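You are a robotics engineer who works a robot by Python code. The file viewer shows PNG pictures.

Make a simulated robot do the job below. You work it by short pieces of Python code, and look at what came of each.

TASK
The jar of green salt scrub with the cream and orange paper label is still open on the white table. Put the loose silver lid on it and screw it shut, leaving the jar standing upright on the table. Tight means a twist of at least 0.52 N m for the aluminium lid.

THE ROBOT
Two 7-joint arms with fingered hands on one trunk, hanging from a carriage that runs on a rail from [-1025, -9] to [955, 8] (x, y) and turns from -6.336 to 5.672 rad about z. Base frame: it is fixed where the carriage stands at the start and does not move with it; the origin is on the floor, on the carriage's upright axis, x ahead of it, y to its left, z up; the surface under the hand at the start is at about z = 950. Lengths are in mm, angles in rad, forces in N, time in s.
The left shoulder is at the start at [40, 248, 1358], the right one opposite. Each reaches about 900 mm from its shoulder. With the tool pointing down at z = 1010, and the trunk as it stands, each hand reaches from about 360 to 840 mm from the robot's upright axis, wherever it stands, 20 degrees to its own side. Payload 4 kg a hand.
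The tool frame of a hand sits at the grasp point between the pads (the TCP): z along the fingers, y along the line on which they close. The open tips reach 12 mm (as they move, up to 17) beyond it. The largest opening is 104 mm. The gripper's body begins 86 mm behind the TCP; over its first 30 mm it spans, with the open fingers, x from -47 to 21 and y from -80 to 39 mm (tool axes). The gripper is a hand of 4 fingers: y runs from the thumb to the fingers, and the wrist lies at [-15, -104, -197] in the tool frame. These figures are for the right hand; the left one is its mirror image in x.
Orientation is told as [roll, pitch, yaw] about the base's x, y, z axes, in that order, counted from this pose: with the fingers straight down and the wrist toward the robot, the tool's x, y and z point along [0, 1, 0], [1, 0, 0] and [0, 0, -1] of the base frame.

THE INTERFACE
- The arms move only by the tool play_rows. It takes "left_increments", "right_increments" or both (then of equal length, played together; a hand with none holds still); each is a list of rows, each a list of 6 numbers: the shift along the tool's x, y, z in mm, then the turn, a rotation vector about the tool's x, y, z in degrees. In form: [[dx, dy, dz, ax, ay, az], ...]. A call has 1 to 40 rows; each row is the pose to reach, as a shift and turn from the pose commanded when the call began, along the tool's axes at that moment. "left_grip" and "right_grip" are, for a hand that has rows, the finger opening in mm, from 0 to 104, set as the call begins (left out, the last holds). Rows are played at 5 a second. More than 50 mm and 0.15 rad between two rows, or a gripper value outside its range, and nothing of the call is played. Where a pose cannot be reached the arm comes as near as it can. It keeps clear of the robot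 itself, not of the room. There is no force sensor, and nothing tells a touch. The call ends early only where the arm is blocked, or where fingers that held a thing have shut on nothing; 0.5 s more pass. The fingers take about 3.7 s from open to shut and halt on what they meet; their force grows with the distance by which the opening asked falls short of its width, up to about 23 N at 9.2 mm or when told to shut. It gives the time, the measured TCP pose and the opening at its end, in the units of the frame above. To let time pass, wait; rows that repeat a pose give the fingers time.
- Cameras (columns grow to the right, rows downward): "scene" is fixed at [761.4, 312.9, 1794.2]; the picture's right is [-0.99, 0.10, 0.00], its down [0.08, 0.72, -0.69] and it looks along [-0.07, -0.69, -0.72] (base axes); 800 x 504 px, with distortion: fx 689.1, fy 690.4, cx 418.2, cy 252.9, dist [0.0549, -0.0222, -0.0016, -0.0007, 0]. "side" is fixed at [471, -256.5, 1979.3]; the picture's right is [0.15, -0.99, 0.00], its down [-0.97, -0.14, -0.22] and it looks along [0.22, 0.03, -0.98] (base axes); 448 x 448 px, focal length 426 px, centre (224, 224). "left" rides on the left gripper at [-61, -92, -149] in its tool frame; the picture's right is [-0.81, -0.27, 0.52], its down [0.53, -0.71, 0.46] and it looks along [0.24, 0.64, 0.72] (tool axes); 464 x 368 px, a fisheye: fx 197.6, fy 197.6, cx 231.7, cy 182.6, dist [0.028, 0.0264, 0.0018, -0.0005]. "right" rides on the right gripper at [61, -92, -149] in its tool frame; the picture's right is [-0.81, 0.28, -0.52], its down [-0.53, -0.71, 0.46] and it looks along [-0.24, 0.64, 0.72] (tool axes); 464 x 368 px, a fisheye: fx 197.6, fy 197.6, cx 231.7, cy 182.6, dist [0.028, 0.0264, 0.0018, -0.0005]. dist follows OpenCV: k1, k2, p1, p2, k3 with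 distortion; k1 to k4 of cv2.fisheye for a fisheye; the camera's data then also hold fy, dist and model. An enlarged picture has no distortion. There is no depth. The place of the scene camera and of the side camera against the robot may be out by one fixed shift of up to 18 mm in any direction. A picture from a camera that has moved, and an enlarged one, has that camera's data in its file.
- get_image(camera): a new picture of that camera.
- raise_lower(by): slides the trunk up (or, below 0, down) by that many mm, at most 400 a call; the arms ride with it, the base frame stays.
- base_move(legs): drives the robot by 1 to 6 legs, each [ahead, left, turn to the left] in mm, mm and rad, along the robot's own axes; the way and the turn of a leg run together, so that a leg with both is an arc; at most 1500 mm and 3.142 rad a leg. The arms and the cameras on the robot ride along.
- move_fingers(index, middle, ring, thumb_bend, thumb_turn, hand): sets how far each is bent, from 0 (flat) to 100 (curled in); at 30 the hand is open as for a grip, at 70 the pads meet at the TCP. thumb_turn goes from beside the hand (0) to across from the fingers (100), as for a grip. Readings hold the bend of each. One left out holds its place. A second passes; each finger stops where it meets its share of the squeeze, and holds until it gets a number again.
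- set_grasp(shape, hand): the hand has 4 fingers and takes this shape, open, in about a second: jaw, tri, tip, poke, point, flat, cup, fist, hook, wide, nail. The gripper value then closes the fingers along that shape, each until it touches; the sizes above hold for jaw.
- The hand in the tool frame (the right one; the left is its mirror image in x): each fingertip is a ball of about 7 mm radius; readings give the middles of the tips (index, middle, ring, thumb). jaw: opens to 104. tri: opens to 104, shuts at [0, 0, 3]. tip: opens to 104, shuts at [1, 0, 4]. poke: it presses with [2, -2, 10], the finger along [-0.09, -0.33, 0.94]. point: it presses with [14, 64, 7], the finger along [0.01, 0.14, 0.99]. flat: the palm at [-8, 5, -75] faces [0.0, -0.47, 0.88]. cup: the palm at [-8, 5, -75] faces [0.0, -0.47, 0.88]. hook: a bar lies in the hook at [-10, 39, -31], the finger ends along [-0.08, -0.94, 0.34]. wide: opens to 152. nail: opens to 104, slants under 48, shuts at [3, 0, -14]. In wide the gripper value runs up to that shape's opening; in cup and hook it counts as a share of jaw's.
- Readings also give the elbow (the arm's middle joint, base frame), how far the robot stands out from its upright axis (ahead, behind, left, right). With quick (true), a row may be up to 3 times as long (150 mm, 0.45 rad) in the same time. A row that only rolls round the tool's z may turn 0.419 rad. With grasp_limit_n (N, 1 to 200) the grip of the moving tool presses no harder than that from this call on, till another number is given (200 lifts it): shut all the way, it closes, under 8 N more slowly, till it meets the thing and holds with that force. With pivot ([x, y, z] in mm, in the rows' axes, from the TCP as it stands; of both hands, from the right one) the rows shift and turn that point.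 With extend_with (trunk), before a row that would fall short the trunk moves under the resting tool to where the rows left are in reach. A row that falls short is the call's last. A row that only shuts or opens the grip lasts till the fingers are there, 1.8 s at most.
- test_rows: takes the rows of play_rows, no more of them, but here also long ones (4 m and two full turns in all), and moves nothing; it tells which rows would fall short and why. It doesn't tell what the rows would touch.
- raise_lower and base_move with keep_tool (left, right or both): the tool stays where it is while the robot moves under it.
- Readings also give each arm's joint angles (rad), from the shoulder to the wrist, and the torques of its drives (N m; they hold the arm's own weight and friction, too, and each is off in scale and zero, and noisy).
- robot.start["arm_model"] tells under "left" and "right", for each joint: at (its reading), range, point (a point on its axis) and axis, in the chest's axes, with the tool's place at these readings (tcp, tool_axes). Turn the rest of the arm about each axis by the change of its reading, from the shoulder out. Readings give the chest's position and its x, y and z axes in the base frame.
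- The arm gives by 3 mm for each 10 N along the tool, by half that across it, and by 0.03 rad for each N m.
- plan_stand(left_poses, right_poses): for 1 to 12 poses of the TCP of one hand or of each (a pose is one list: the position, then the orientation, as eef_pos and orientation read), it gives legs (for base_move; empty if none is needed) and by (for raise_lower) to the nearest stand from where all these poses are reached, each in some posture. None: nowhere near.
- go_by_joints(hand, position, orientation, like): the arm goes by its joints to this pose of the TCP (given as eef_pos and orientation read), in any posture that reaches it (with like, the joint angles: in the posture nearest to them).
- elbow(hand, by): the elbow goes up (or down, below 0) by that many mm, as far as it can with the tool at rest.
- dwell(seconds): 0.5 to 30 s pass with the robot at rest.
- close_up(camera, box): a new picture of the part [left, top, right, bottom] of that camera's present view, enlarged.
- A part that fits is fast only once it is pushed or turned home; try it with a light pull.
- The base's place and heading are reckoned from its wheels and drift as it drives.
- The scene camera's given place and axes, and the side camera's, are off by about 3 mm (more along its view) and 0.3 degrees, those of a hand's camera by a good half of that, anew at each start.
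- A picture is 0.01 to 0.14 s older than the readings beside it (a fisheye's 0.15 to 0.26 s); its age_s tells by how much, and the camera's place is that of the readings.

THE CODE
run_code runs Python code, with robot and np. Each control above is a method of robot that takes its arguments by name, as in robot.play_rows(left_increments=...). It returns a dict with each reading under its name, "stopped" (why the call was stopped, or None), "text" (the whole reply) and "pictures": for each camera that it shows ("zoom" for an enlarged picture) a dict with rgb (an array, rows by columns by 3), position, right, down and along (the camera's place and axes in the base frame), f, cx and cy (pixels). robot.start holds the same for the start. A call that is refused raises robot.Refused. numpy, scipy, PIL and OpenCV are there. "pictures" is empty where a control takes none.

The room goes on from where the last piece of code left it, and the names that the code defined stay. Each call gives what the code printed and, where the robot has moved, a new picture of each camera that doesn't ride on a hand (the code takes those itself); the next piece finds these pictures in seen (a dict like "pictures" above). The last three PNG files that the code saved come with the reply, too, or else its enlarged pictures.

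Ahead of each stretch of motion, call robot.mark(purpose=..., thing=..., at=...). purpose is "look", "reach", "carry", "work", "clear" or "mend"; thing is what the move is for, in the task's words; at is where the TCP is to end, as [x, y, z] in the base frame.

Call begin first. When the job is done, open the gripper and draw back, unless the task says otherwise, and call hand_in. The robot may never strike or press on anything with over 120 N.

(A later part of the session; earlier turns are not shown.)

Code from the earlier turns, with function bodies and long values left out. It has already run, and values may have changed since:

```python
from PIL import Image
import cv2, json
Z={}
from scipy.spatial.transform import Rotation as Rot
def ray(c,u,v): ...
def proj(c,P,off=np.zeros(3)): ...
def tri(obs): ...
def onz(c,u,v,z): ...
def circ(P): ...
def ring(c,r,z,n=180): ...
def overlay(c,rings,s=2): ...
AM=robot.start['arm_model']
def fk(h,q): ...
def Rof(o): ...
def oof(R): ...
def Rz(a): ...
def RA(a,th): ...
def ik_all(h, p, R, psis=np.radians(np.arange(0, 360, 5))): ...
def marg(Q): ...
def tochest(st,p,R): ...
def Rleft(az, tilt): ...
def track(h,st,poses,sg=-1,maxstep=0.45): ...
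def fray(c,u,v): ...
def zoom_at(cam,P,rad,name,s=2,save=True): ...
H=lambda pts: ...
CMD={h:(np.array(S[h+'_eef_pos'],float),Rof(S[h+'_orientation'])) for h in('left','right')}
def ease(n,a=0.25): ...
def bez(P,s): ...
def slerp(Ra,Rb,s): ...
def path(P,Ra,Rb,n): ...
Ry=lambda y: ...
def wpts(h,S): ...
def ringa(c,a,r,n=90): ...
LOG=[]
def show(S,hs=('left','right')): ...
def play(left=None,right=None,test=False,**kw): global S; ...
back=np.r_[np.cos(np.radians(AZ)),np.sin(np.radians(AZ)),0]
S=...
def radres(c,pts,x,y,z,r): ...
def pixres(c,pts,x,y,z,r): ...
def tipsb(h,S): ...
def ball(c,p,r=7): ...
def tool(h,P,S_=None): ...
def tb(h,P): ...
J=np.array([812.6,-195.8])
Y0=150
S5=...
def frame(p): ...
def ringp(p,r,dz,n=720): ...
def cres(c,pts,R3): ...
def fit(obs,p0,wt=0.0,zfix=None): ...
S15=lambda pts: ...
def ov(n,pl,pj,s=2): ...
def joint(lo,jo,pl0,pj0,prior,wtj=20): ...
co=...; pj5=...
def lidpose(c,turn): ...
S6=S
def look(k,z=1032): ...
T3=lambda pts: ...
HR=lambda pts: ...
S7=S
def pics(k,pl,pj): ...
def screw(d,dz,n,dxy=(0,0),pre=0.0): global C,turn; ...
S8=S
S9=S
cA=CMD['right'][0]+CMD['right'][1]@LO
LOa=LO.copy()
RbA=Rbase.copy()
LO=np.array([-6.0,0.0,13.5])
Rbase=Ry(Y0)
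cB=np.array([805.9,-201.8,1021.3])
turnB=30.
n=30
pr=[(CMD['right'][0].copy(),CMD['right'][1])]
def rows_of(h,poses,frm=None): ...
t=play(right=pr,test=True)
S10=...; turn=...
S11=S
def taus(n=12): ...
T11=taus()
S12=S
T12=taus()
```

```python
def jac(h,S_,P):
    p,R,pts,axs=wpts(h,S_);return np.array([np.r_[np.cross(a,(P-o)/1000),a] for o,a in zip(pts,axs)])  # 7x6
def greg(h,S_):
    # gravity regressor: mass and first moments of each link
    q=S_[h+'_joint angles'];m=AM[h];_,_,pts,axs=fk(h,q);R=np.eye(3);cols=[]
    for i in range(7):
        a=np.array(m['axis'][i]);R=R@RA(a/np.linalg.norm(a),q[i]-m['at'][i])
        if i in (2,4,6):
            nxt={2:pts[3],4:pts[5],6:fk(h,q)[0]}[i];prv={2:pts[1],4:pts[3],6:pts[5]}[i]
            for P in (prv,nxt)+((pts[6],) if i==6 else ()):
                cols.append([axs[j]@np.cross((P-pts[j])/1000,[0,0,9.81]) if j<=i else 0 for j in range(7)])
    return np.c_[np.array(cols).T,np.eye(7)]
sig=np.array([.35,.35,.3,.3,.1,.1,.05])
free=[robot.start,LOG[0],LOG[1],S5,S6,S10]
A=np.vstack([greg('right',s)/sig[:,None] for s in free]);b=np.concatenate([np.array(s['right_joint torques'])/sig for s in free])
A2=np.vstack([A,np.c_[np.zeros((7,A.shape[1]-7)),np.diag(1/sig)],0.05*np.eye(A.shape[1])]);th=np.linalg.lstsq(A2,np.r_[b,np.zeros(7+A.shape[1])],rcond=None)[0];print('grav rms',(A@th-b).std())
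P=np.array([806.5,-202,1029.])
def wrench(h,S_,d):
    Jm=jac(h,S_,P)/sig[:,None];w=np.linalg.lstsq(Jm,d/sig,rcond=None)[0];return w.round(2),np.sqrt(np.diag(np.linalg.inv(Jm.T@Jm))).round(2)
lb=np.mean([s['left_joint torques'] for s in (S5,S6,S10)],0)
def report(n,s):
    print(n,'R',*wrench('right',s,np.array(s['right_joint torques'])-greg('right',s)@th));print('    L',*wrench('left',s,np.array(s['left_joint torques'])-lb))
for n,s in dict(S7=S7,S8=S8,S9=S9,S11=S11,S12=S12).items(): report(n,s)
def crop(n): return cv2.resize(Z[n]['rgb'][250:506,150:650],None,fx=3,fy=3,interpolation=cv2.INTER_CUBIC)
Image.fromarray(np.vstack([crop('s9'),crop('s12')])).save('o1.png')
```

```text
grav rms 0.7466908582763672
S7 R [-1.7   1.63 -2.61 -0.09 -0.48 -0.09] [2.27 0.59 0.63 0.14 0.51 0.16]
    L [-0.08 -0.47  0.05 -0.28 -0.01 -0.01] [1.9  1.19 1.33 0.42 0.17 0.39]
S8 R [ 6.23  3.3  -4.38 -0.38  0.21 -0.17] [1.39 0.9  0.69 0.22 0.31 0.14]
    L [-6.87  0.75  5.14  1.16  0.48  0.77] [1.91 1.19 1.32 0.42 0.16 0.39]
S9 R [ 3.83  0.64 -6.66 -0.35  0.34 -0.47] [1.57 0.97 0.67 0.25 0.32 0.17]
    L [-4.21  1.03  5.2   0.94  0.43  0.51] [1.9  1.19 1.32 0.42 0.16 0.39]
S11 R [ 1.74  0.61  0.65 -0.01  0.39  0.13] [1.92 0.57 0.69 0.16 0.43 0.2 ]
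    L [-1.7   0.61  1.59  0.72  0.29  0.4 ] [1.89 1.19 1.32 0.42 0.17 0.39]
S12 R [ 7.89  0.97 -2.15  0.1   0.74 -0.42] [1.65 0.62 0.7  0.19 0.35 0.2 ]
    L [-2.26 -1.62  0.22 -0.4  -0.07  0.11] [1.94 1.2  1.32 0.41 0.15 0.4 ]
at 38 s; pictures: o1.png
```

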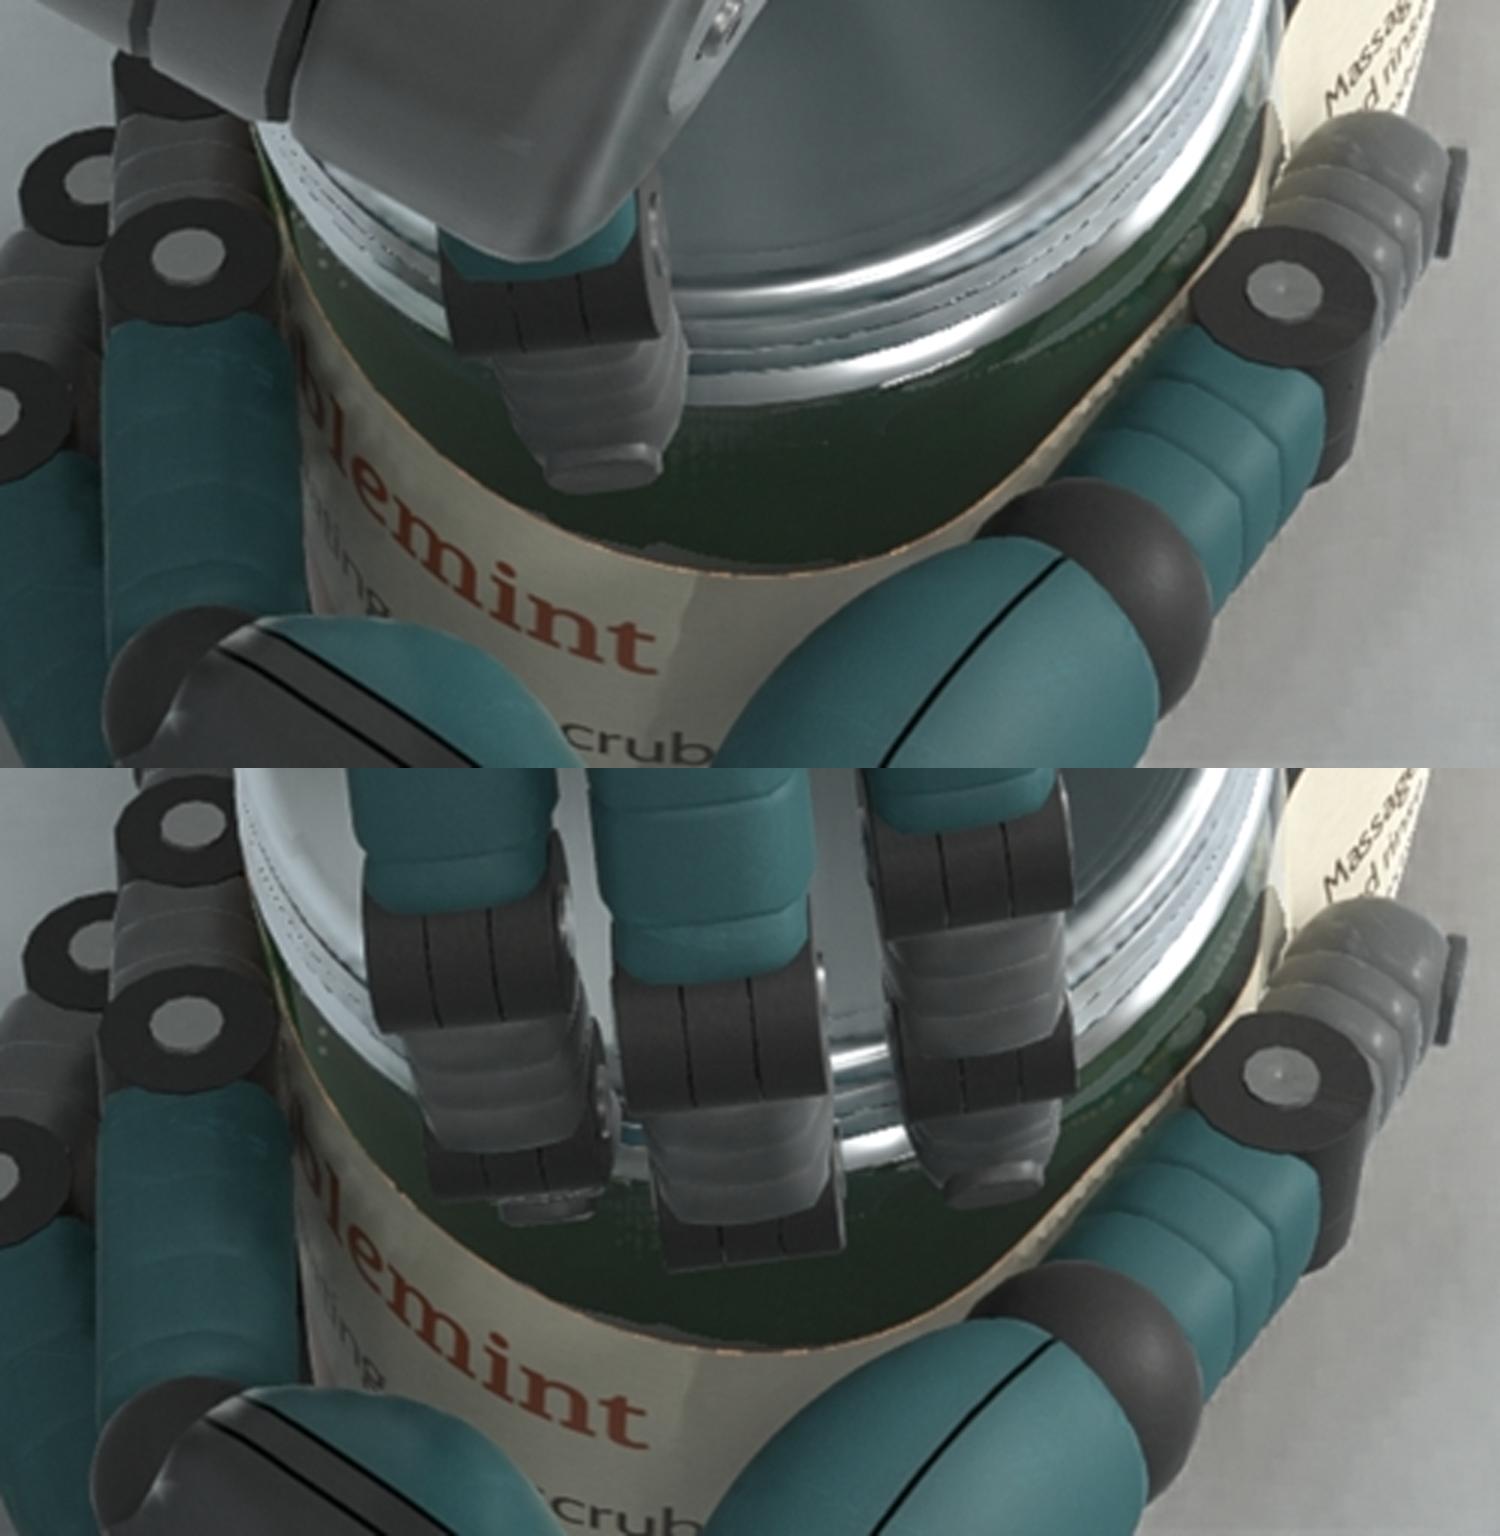

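```python
screw(15,0.15,4,dxy=(-0.5,0));S13=S;report('S13',S13)
look(13,1026)
Image.fromarray(np.vstack([crop('s12'),crop('s13')])).save('o1.png')
up=lambda n,s=2:cv2.resize(Z[n]['rgb'],None,fx=s,fy=s,interpolation=cv2.INTER_CUBIC)
Image.fromarray(np.hstack([up('l13'),up('r13')])).save('o2.png')
```

```text
NOTE ["right joints allow a turn about the tool's z of: [0.349, -2.443]"]
t 38.8 stopped None chest [269.1, 2.3, 1358.7]
left [807.0, -200.4, 992.6] [-1.394, 0.033, -0.283] w 99.0 bend [34.0, 37.0, 37.0, 32.0, 100.0] 
  tips [[-6.2, 52.7, 4.9], [11.6, 51.2, 4.3], [28.2, 51.0, 0.2], [2.2, -53.5, 2.1]] 
  q [0.492, -0.024, -0.747, 1.066, 1.751, -0.545, -0.024] tau [13.22, -8.46, 1.98, 8.98, 0.38, -0.47, 0.23] elbow [482.7, 224.1, 1082.2]
  err [ 0.8 -0.1  1.6] [-0.38  0.03 -1.57]
right [797.4, -198.4, 1032.8] [0.002, -0.004, 1.351] w 79.8 bend [40.0, 37.0, 40.0, 43.0, 99.0] 
  tips [[9.2, 46.4, 4.2], [-9.2, 50.9, 3.4], [-28.5, 46.6, -0.2], [-1.7, -47.9, 3.0]] 
  q [1.527, 0.972, -1.855, 1.665, 2.058, -0.787, -0.944] tau [17.52, 2.38, 8.48, -2.24, -0.13, 1.92, 0.68] elbow [516.6, -496.2, 1341.6]
  err [-2.2  2.4 -0.3] [0.25 0.06 2.41]
turn 75.0 C [ 805.4 -202.4 1019.6] lid by reading [ 803.2 -199.6 1019.3]
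S13 R [ 6.88 -0.49 -0.77 -0.18  0.21 -1.1 ] [1.55 0.67 0.72 0.22 0.33 0.2 ]
    L [-6.71  0.22  3.01  0.7   0.46  0.91] [1.95 1.2  1.32 0.41 0.15 0.41]
at 39 s; pictures: scene, side, o1.png, o2.png
```

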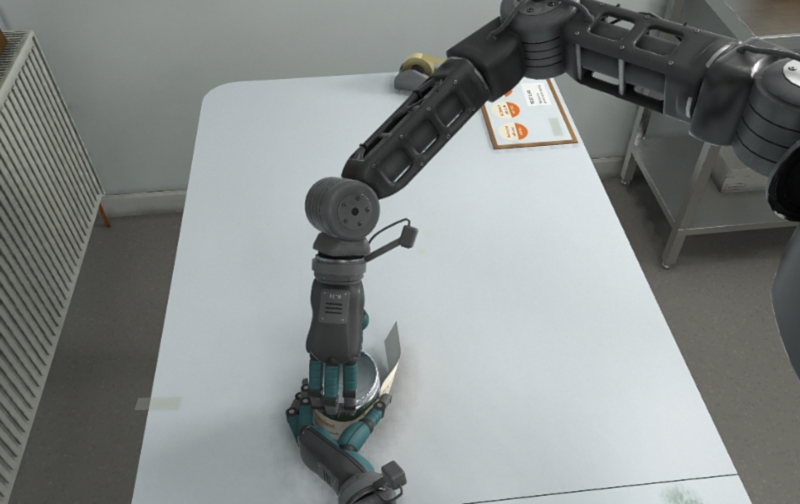

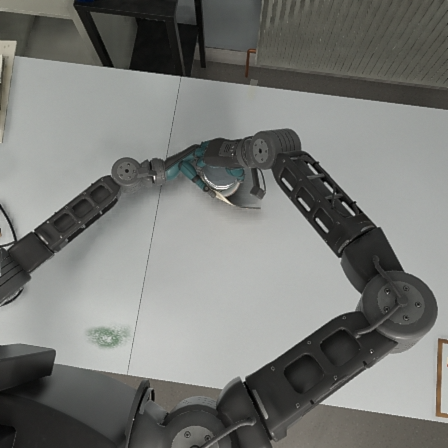

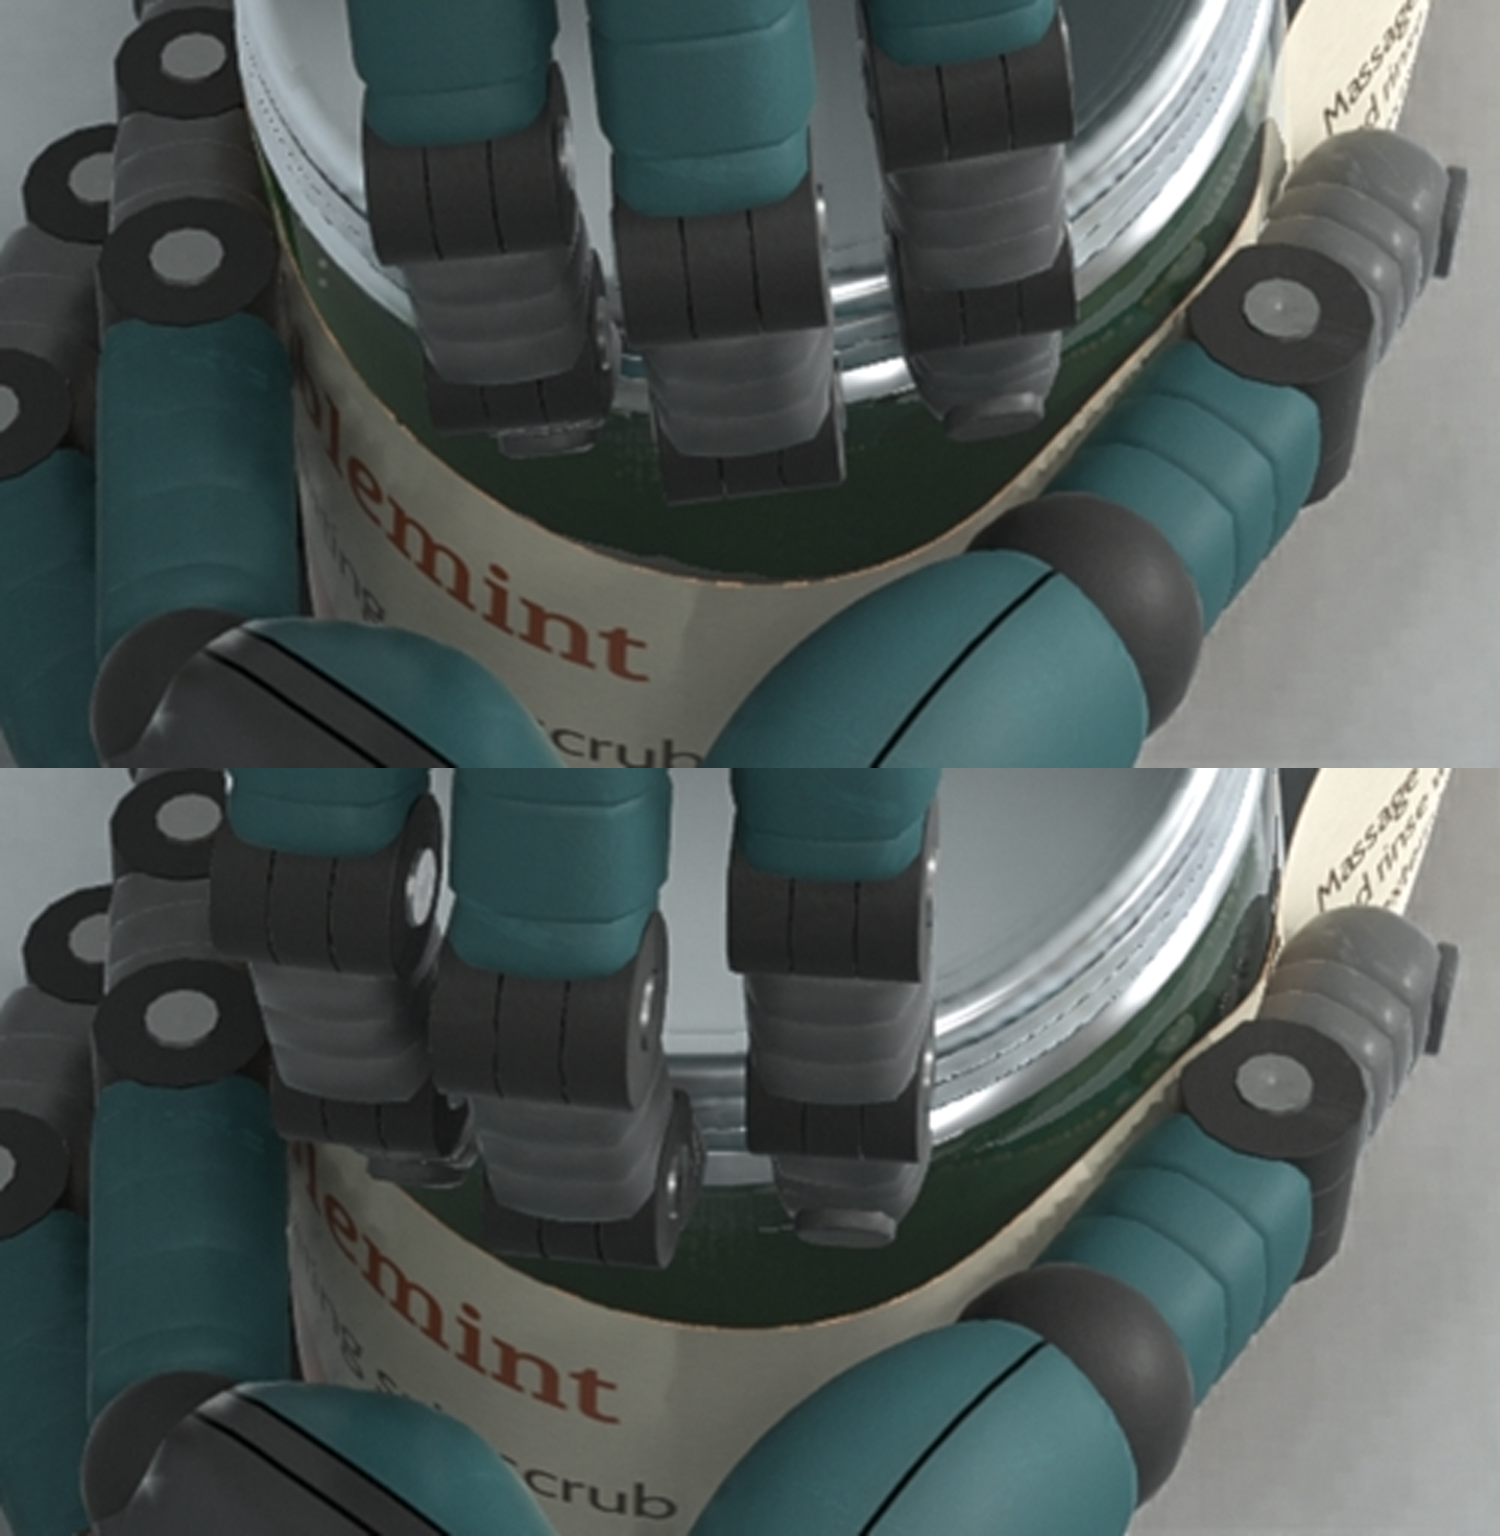

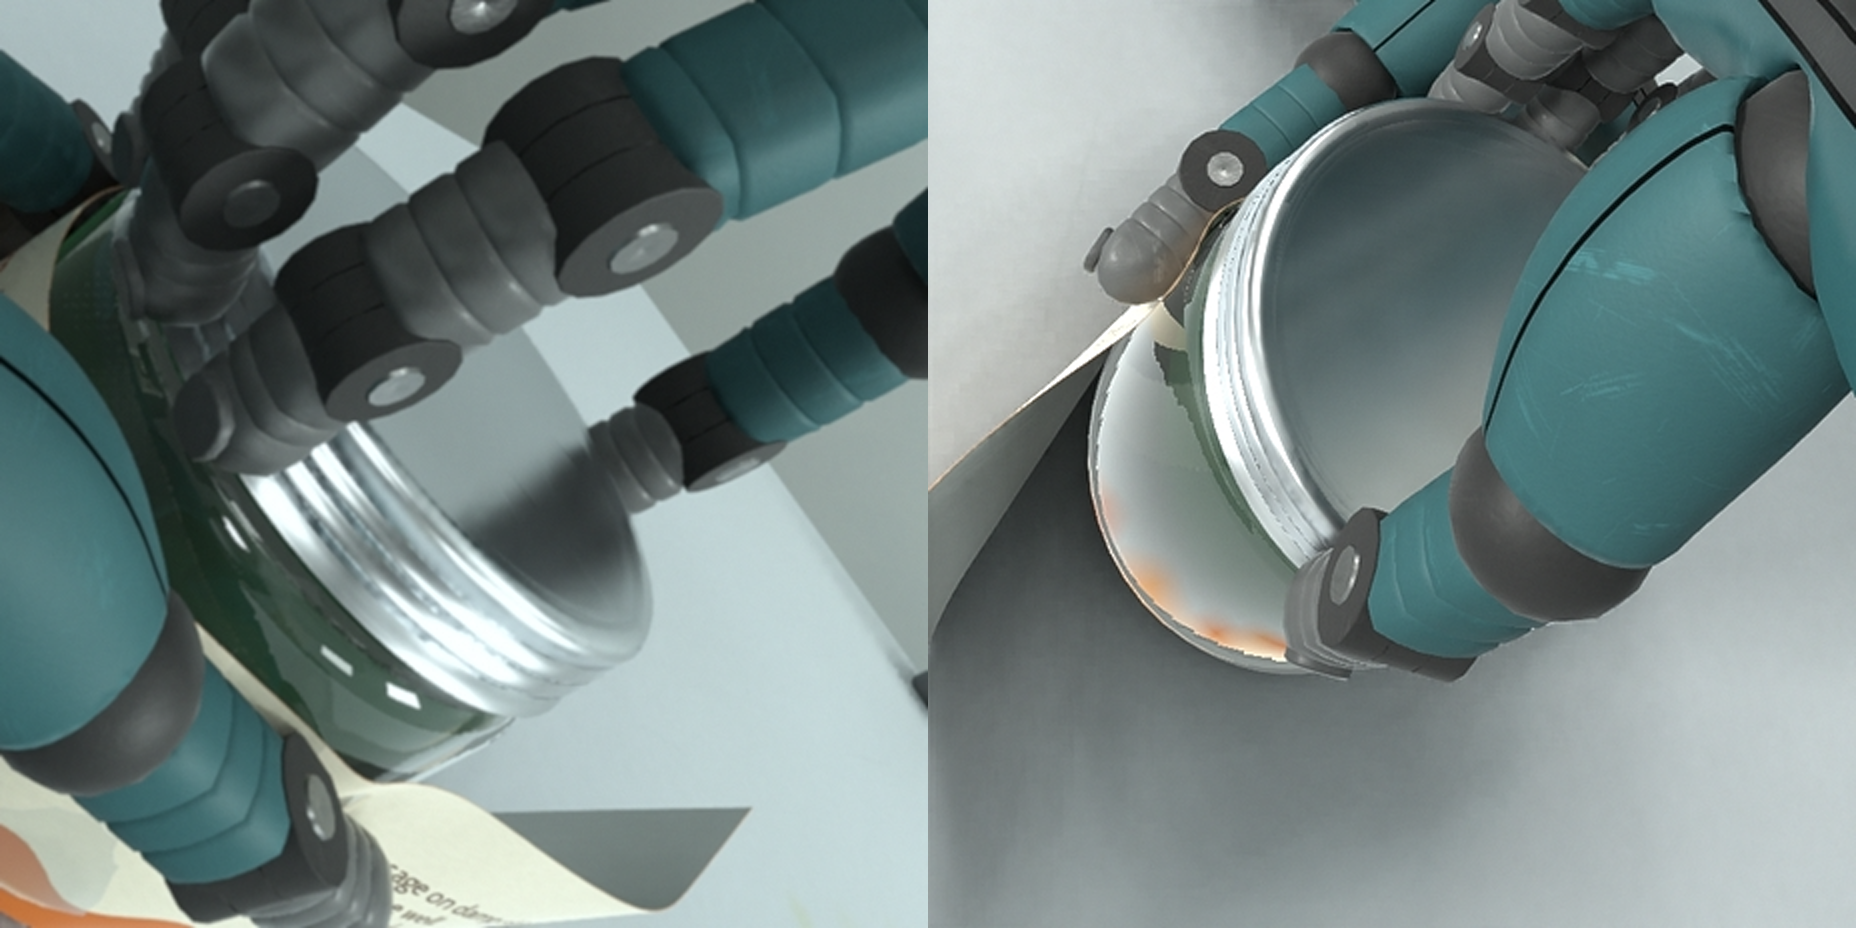

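```python
robot.mark(purpose='clear',thing='the closed jar',at=[760,-330,1150])
play(left=[(CMD['left'][0].copy(),CMD['left'][1])],right=[(CMD['right'][0].copy(),CMD['right'][1])],left_grip=140,right_grip=104);show(S);S14=S
look(14,1026);pics(14,np.r_[806.5,-202,1020.5,0,0],pj5)
```

```text
NOTE ["left joints allow a turn about the tool's z of: [0.698, 0.0]", "right joints allow a turn about the tool's z of: [0.349, -2.443]"]
t 40.3 stopped None chest [269.0, 2.3, 1358.7]
left [806.9, -202.2, 991.1] [-1.384, 0.033, -0.252] w 140.5 bend [19.0, 20.0, 18.0, 0.0, 100.0] 
  tips [[-6.4, 76.2, -8.9], [11.2, 77.0, -7.5], [27.9, 77.1, -10.5], [0.3, -78.5, -9.1]] 
  q [0.482, -0.016, -0.764, 1.094, 1.721, -0.497, 0.014] tau [13.77, -6.67, 4.02, 8.23, 0.23, 0.3, 0.09] elbow [478.0, 222.2, 1080.2]
  err [ 0.7 -1.9  0.1] [ 0.17 -0.12  0.19]
right [798.6, -200.7, 1032.2] [-0.003, 0.0, 1.313] w 101.9 bend [30.0, 30.0, 30.0, 29.0, 97.0] 
  tips [[5.8, 58.9, 3.6], [-11.3, 59.8, 4.0], [-28.6, 58.9, 0.0], [-0.4, -59.8, 2.1]] 
  q [1.536, 0.976, -1.866, 1.672, 2.033, -0.763, -0.897] tau [15.76, 1.04, 7.34, 1.46, 0.24, 0.35, 0.02] elbow [517.3, -499.0, 1340.1]
  err [-1.   0.1 -0.9] [-0.04 -0.17  0.23]
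at 40 s; pictures: scene, side, o1.png, o2.png, o3.png
```

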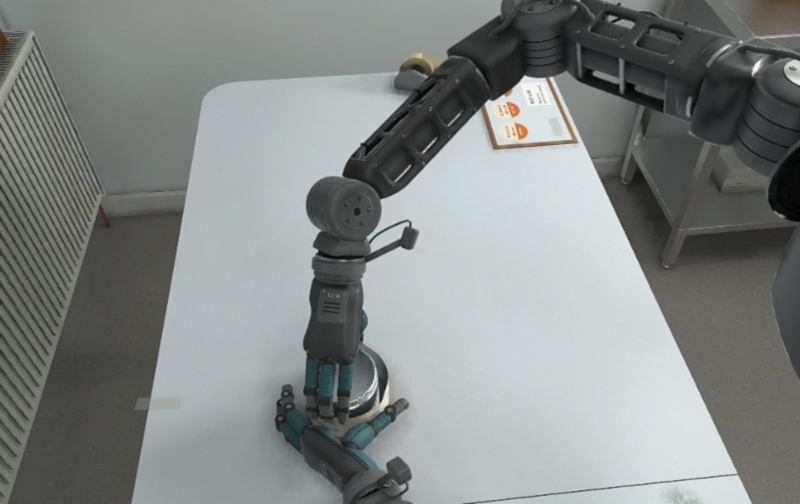

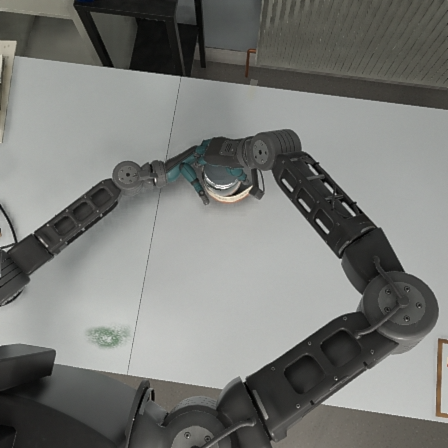

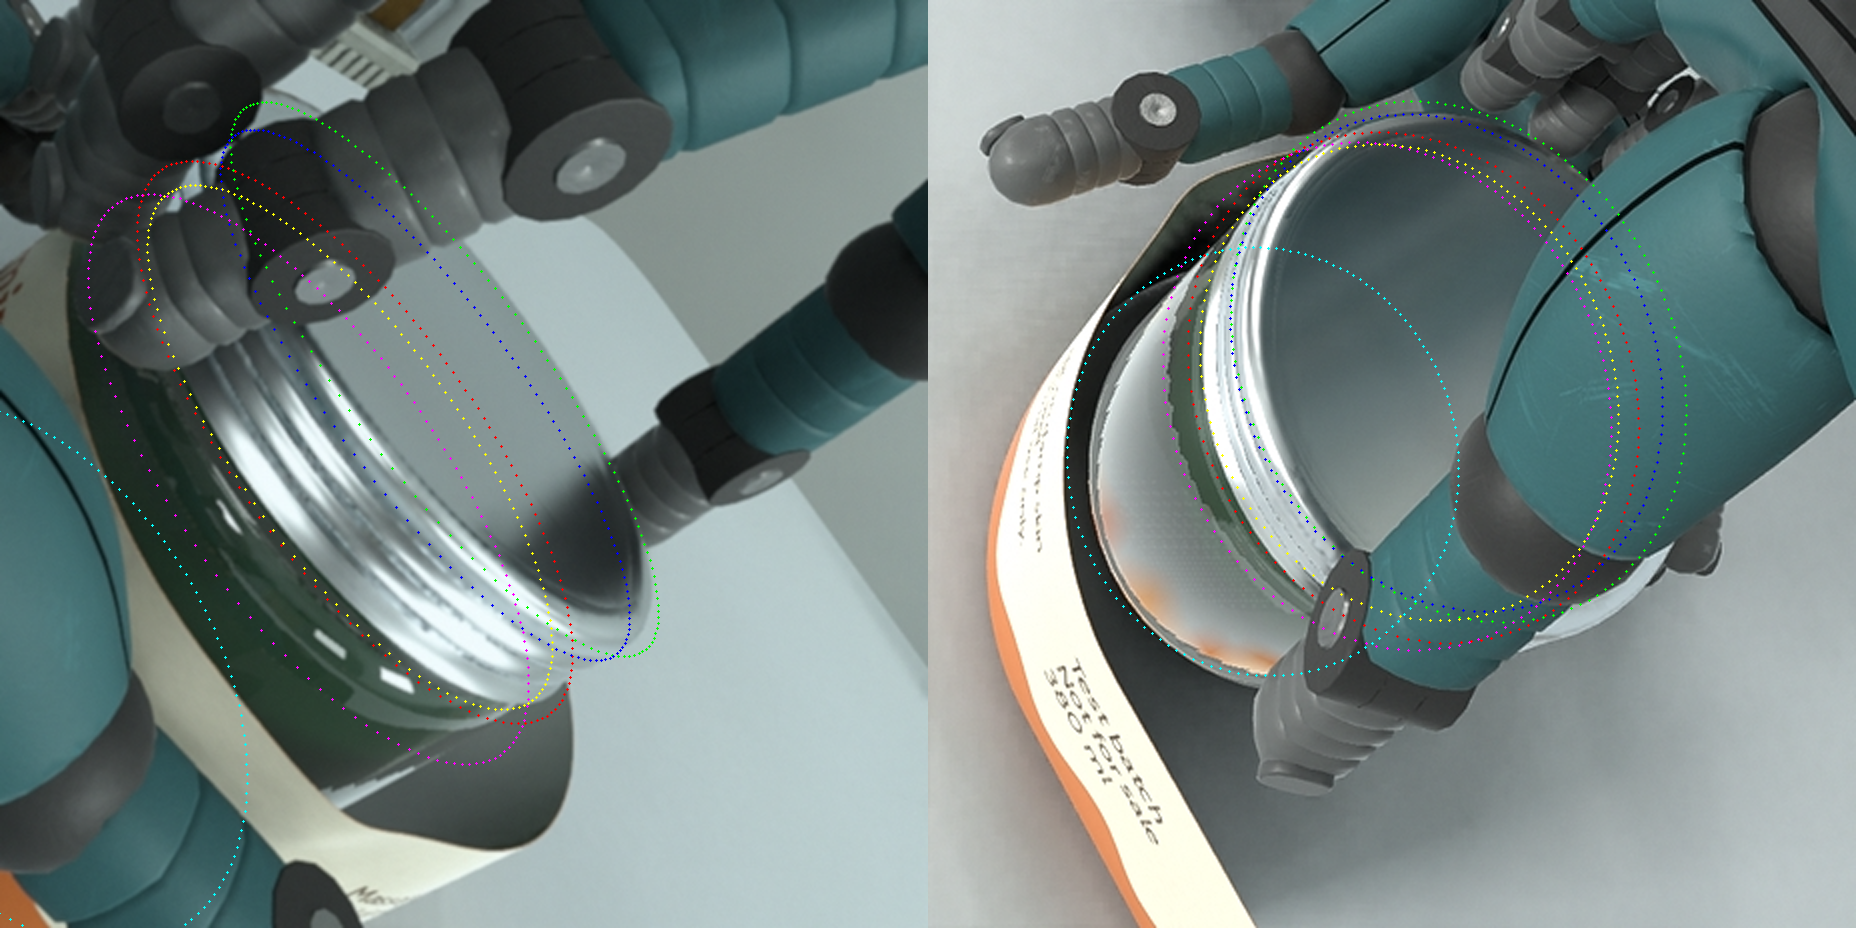

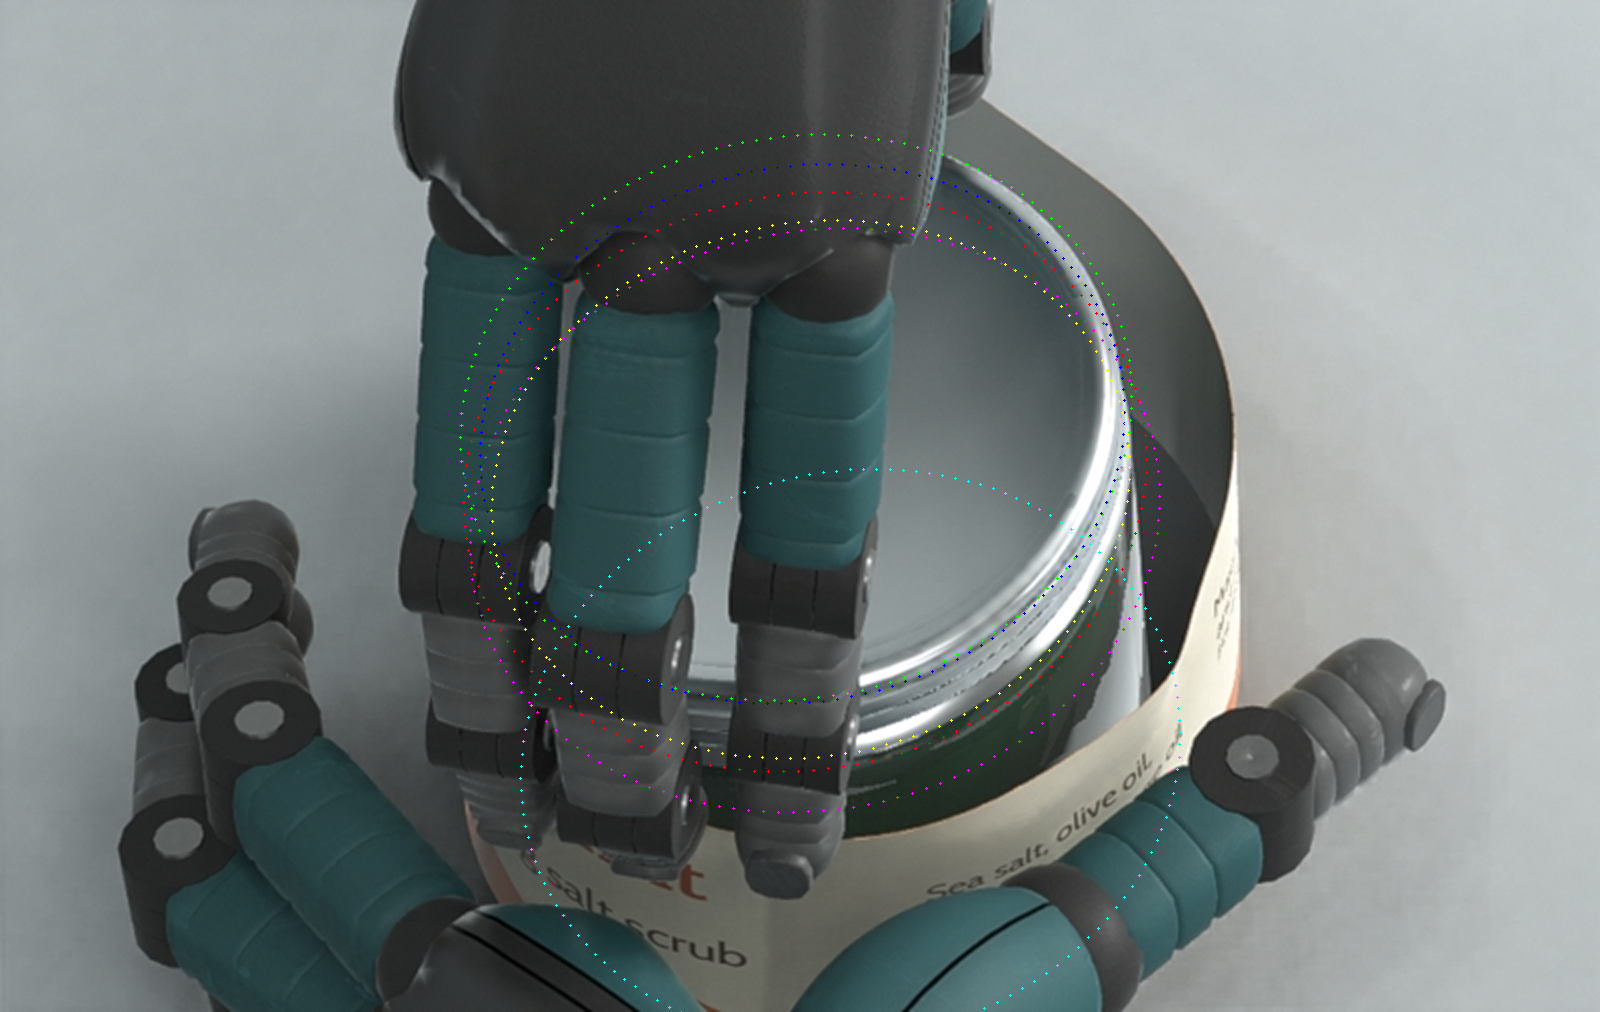

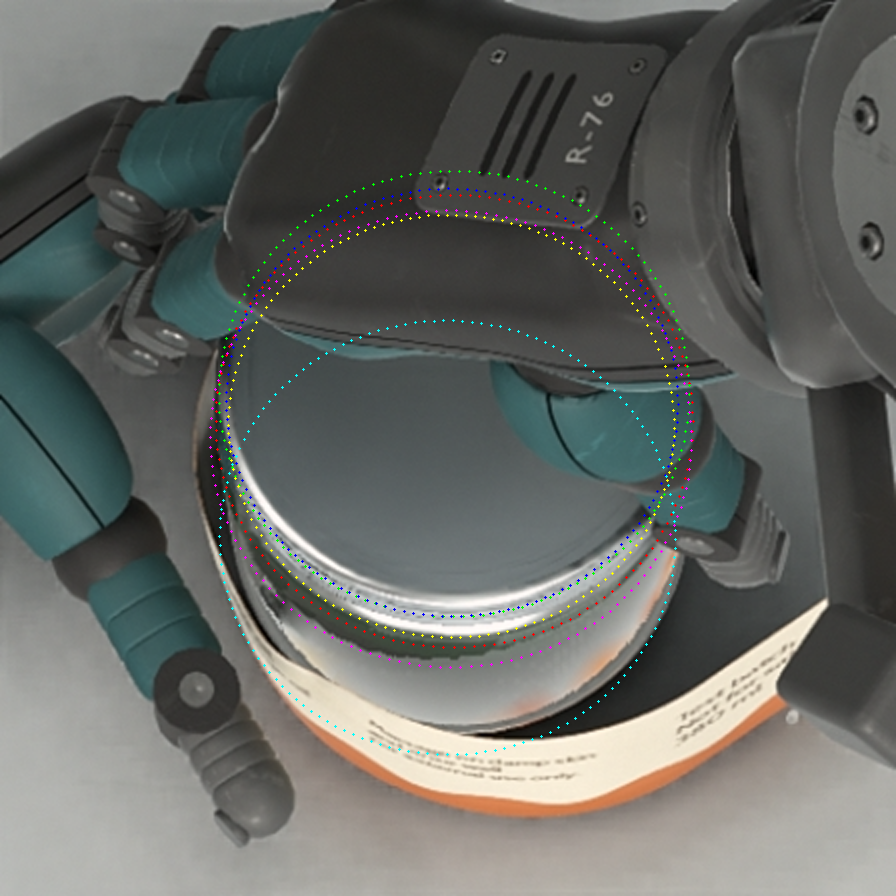

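```python
a=CMD['right'][0];endR=np.array([745,-330,1150.])
pr=path([a,a+[2,-2,110],endR],CMD['right'][1],Ry(50),11)
b=CMD['left'][0];endL=b+135*back+[-25,0,85]
pl=path([b,b+100*back+[0,0,12],endL],CMD['left'][1],CMD['left'][1],11)
t=play(pl,pr,test=True);print(t)
if 'short' not in t:
    robot.mark(purpose='clear',thing='the closed jar',at=list(endR))
    play(pl,pr);show(S)
    zoom_at('left',[809,-203,1005],80,'lF');zoom_at('scene',[809,-203,1000],95,'sF',s=1.5);zoom_at('side',[809,-210,1000],100,'sdF')
```

```text
every row is in reach
left fingertips at the last pose, as now bent (base frame): [[892.0, -82.0, 1081.0], [893.0, -80.0, 1064.0], [894.0, -74.0, 1047.0], [743.0, -42.0, 1080.0]]
right fingertips at the last pose, as now bent (base frame): [[779.0, -281.0, 1146.0], [792.0, -292.0, 1145.0], [805.0, -303.0, 1149.0], [707.0, -376.0, 1147.0]]
NOTE ["left joints allow a turn about the tool's z of: [1.396, -2.443]", "right joints allow a turn about the tool's z of: [2.967, -2.793]"]
t 42.9 stopped None chest [268.9, 2.3, 1358.1]
left [817.4, -70.2, 1075.9] [-1.384, 0.033, -0.25] w 140.5 bend [19.0, 20.0, 18.0, 0.0, 100.0] 
  tips [[-6.4, 76.2, -8.9], [11.2, 77.0, -7.5], [27.9, 77.1, -10.5], [0.3, -78.5, -9.1]] 
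  q [0.483, 0.36, -0.724, 1.515, 1.676, -0.586, 0.365] tau [14.9, -2.07, 6.25, 7.79, 0.3, 0.48, 0.09] elbow [474.3, 345.0, 1093.0]
  err [ 1.3 -0.3 -0.1] [ 0.17 -0.12  0.3 ]
right [747.2, -329.7, 1150.1] [-0.001, -0.002, 0.871] w 101.6 bend [30.0, 30.0, 30.0, 29.0, 97.0] 
  tips [[5.8, 58.9, 3.6], [-11.3, 59.8, 4.0], [-28.6, 58.9, 0.0], [-0.4, -59.8, 2.1]] 
  q [1.787, 1.473, -1.831, 1.993, 1.838, -0.922, -0.45] tau [9.96, -2.74, 7.54, 0.76, 0.11, 0.38, 0.01] elbow [370.0, -566.9, 1364.6]
  err [2.2 0.3 0.1] [ 0.05 -0.12 -0.1 ]
at 43 s; pictures: scene, side, lF.png, sF.png, sdF.png
```

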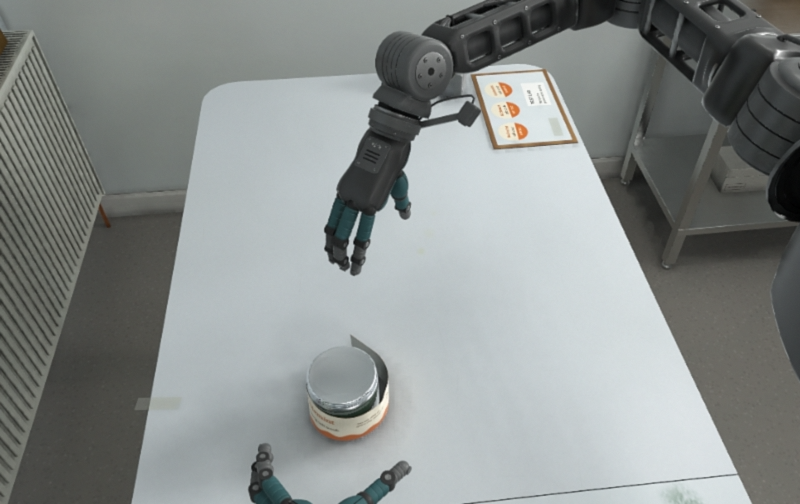

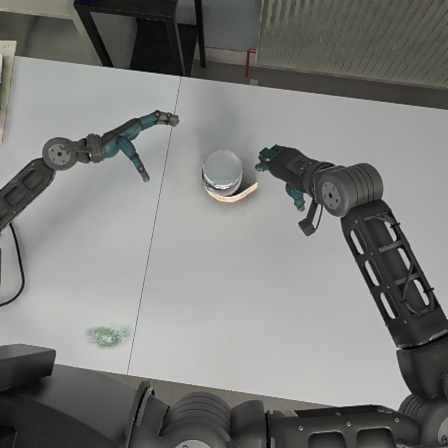

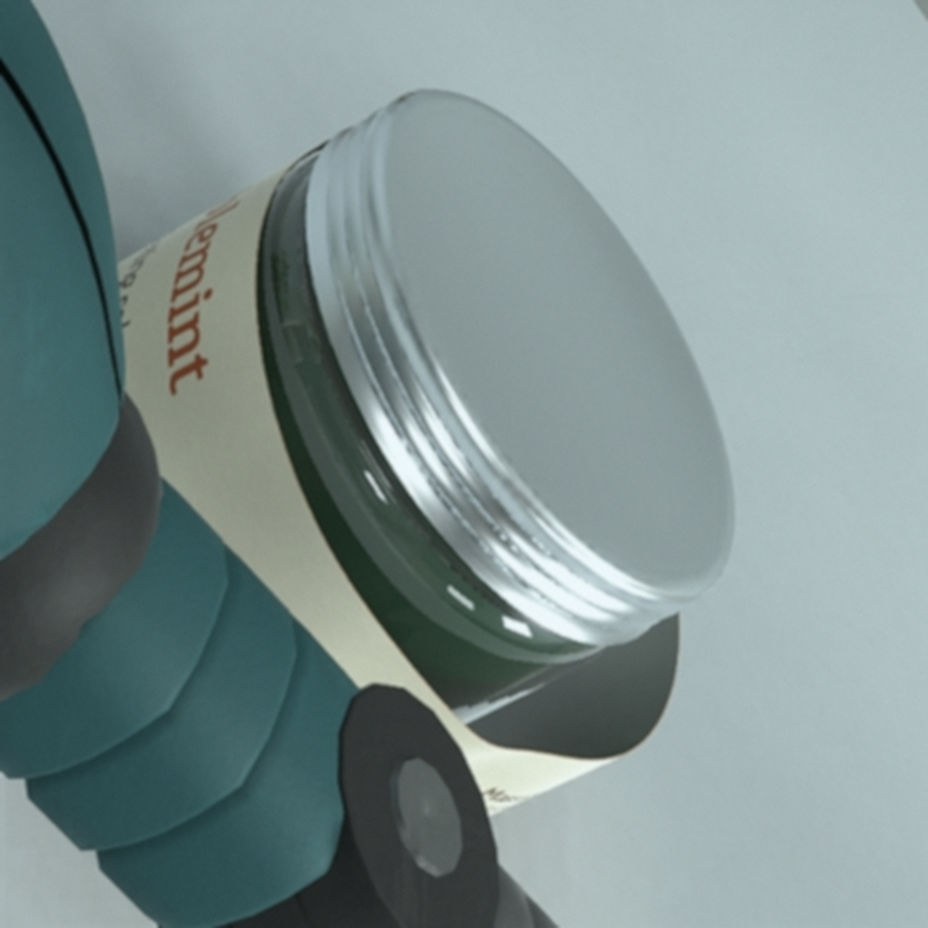

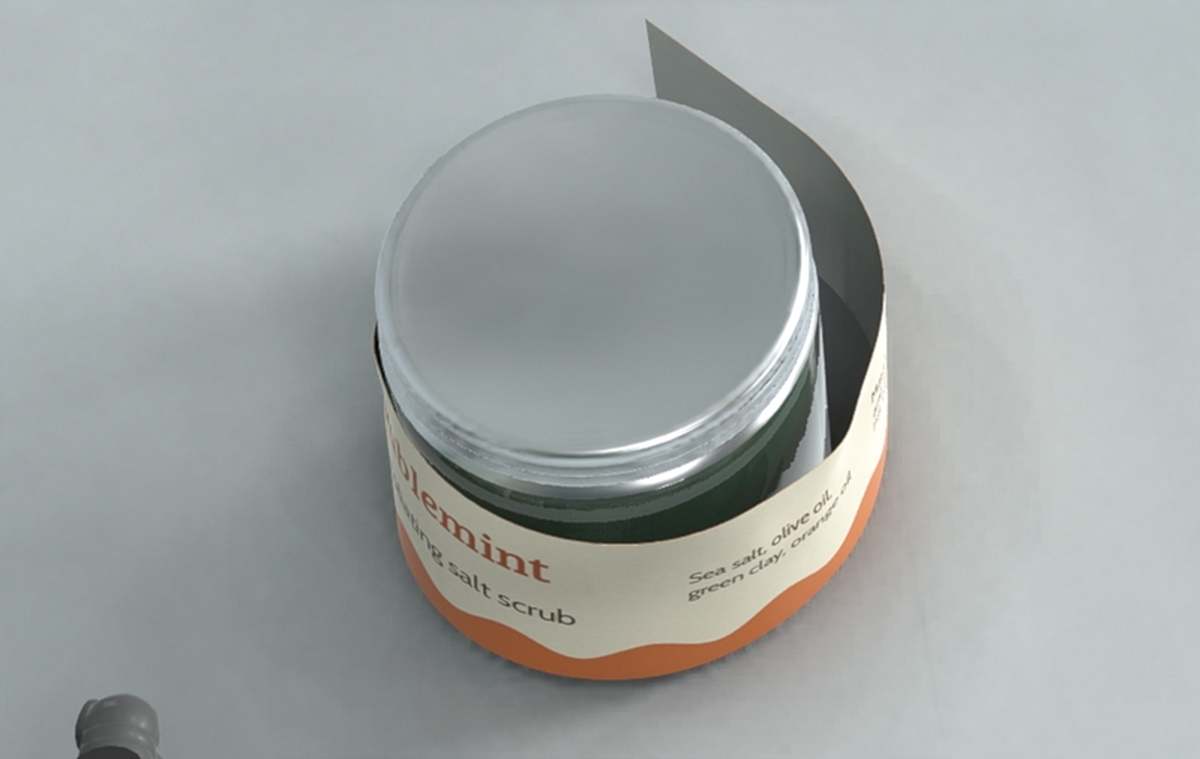

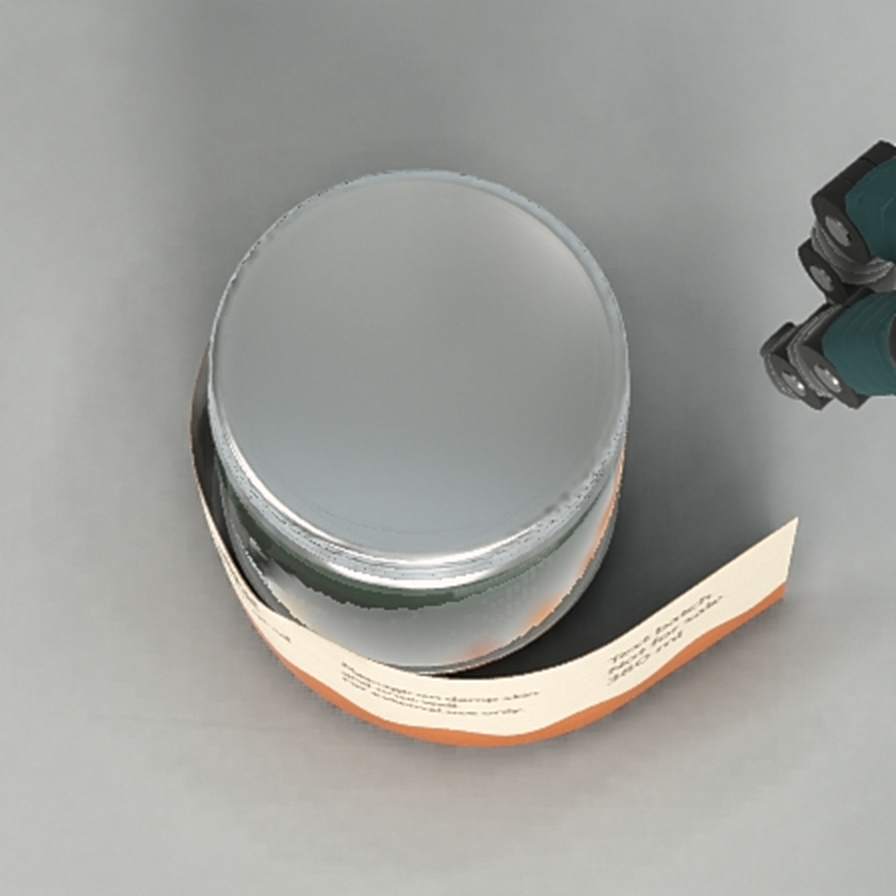

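```python
for n,k in (('lF','l5'),('sF','s5'),('sdF','sd5')): Z[n+'c']=dict(Z[n],position=Z[n]['position']+co[k])
pF=fit([('lFc',H([(305,215),(315,290),(345,385),(390,475),(450,555),(520,617),(580,644)]),45.3,0),
('lFc',H([(470,102),(540,155),(620,245),(690,362),(728,465)]),44,15.3),
('sFc',S15([(420,428),(500,478),(600,494),(700,474),(780,410)]),45.5,0.3),
('sFc',S15([(376,290),(420,182),(500,118),(605,93),(710,116),(790,186)]),44.3,15),
('sdFc',H([(260,520),(330,570),(415,589),(500,571),(580,510)]),45.5,0.3),
('sdFc',H([(215,310),(290,208),(420,169),(550,213),(620,315)]),44.5,14.5)],[809,-203,1020,0,0])
P1,_=tri([(Z['sF'],645/1.5,18/1.5),(Z['sdF'],798/2,516/2)]);print('label tip',P1,'moved',np.linalg.norm(P1-[836.5,-272.2,1006.1]).round(1),'jar moved',np.linalg.norm(pF[:2]-J).round(1))
zoom_at('right',[809,-203,1000],85,'rF');
```

```text
[ 809.1 -202.1 1021.3] tilt deg [-0.3 -0.5] rms 0.63
label tip [ 797.6 -288.4 1006.8] moved 42.1 jar moved 7.2
at 43 s; pictures: rF.png
```

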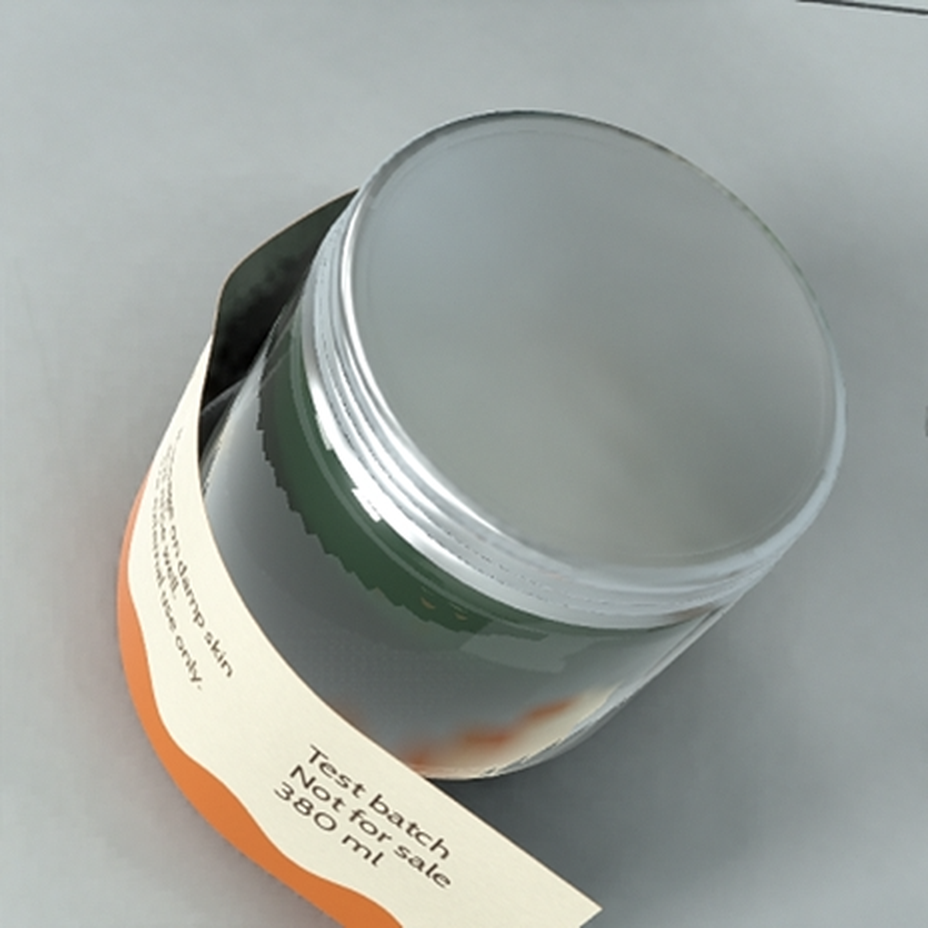

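Request:
hand_in()

```text
Handed in.
```

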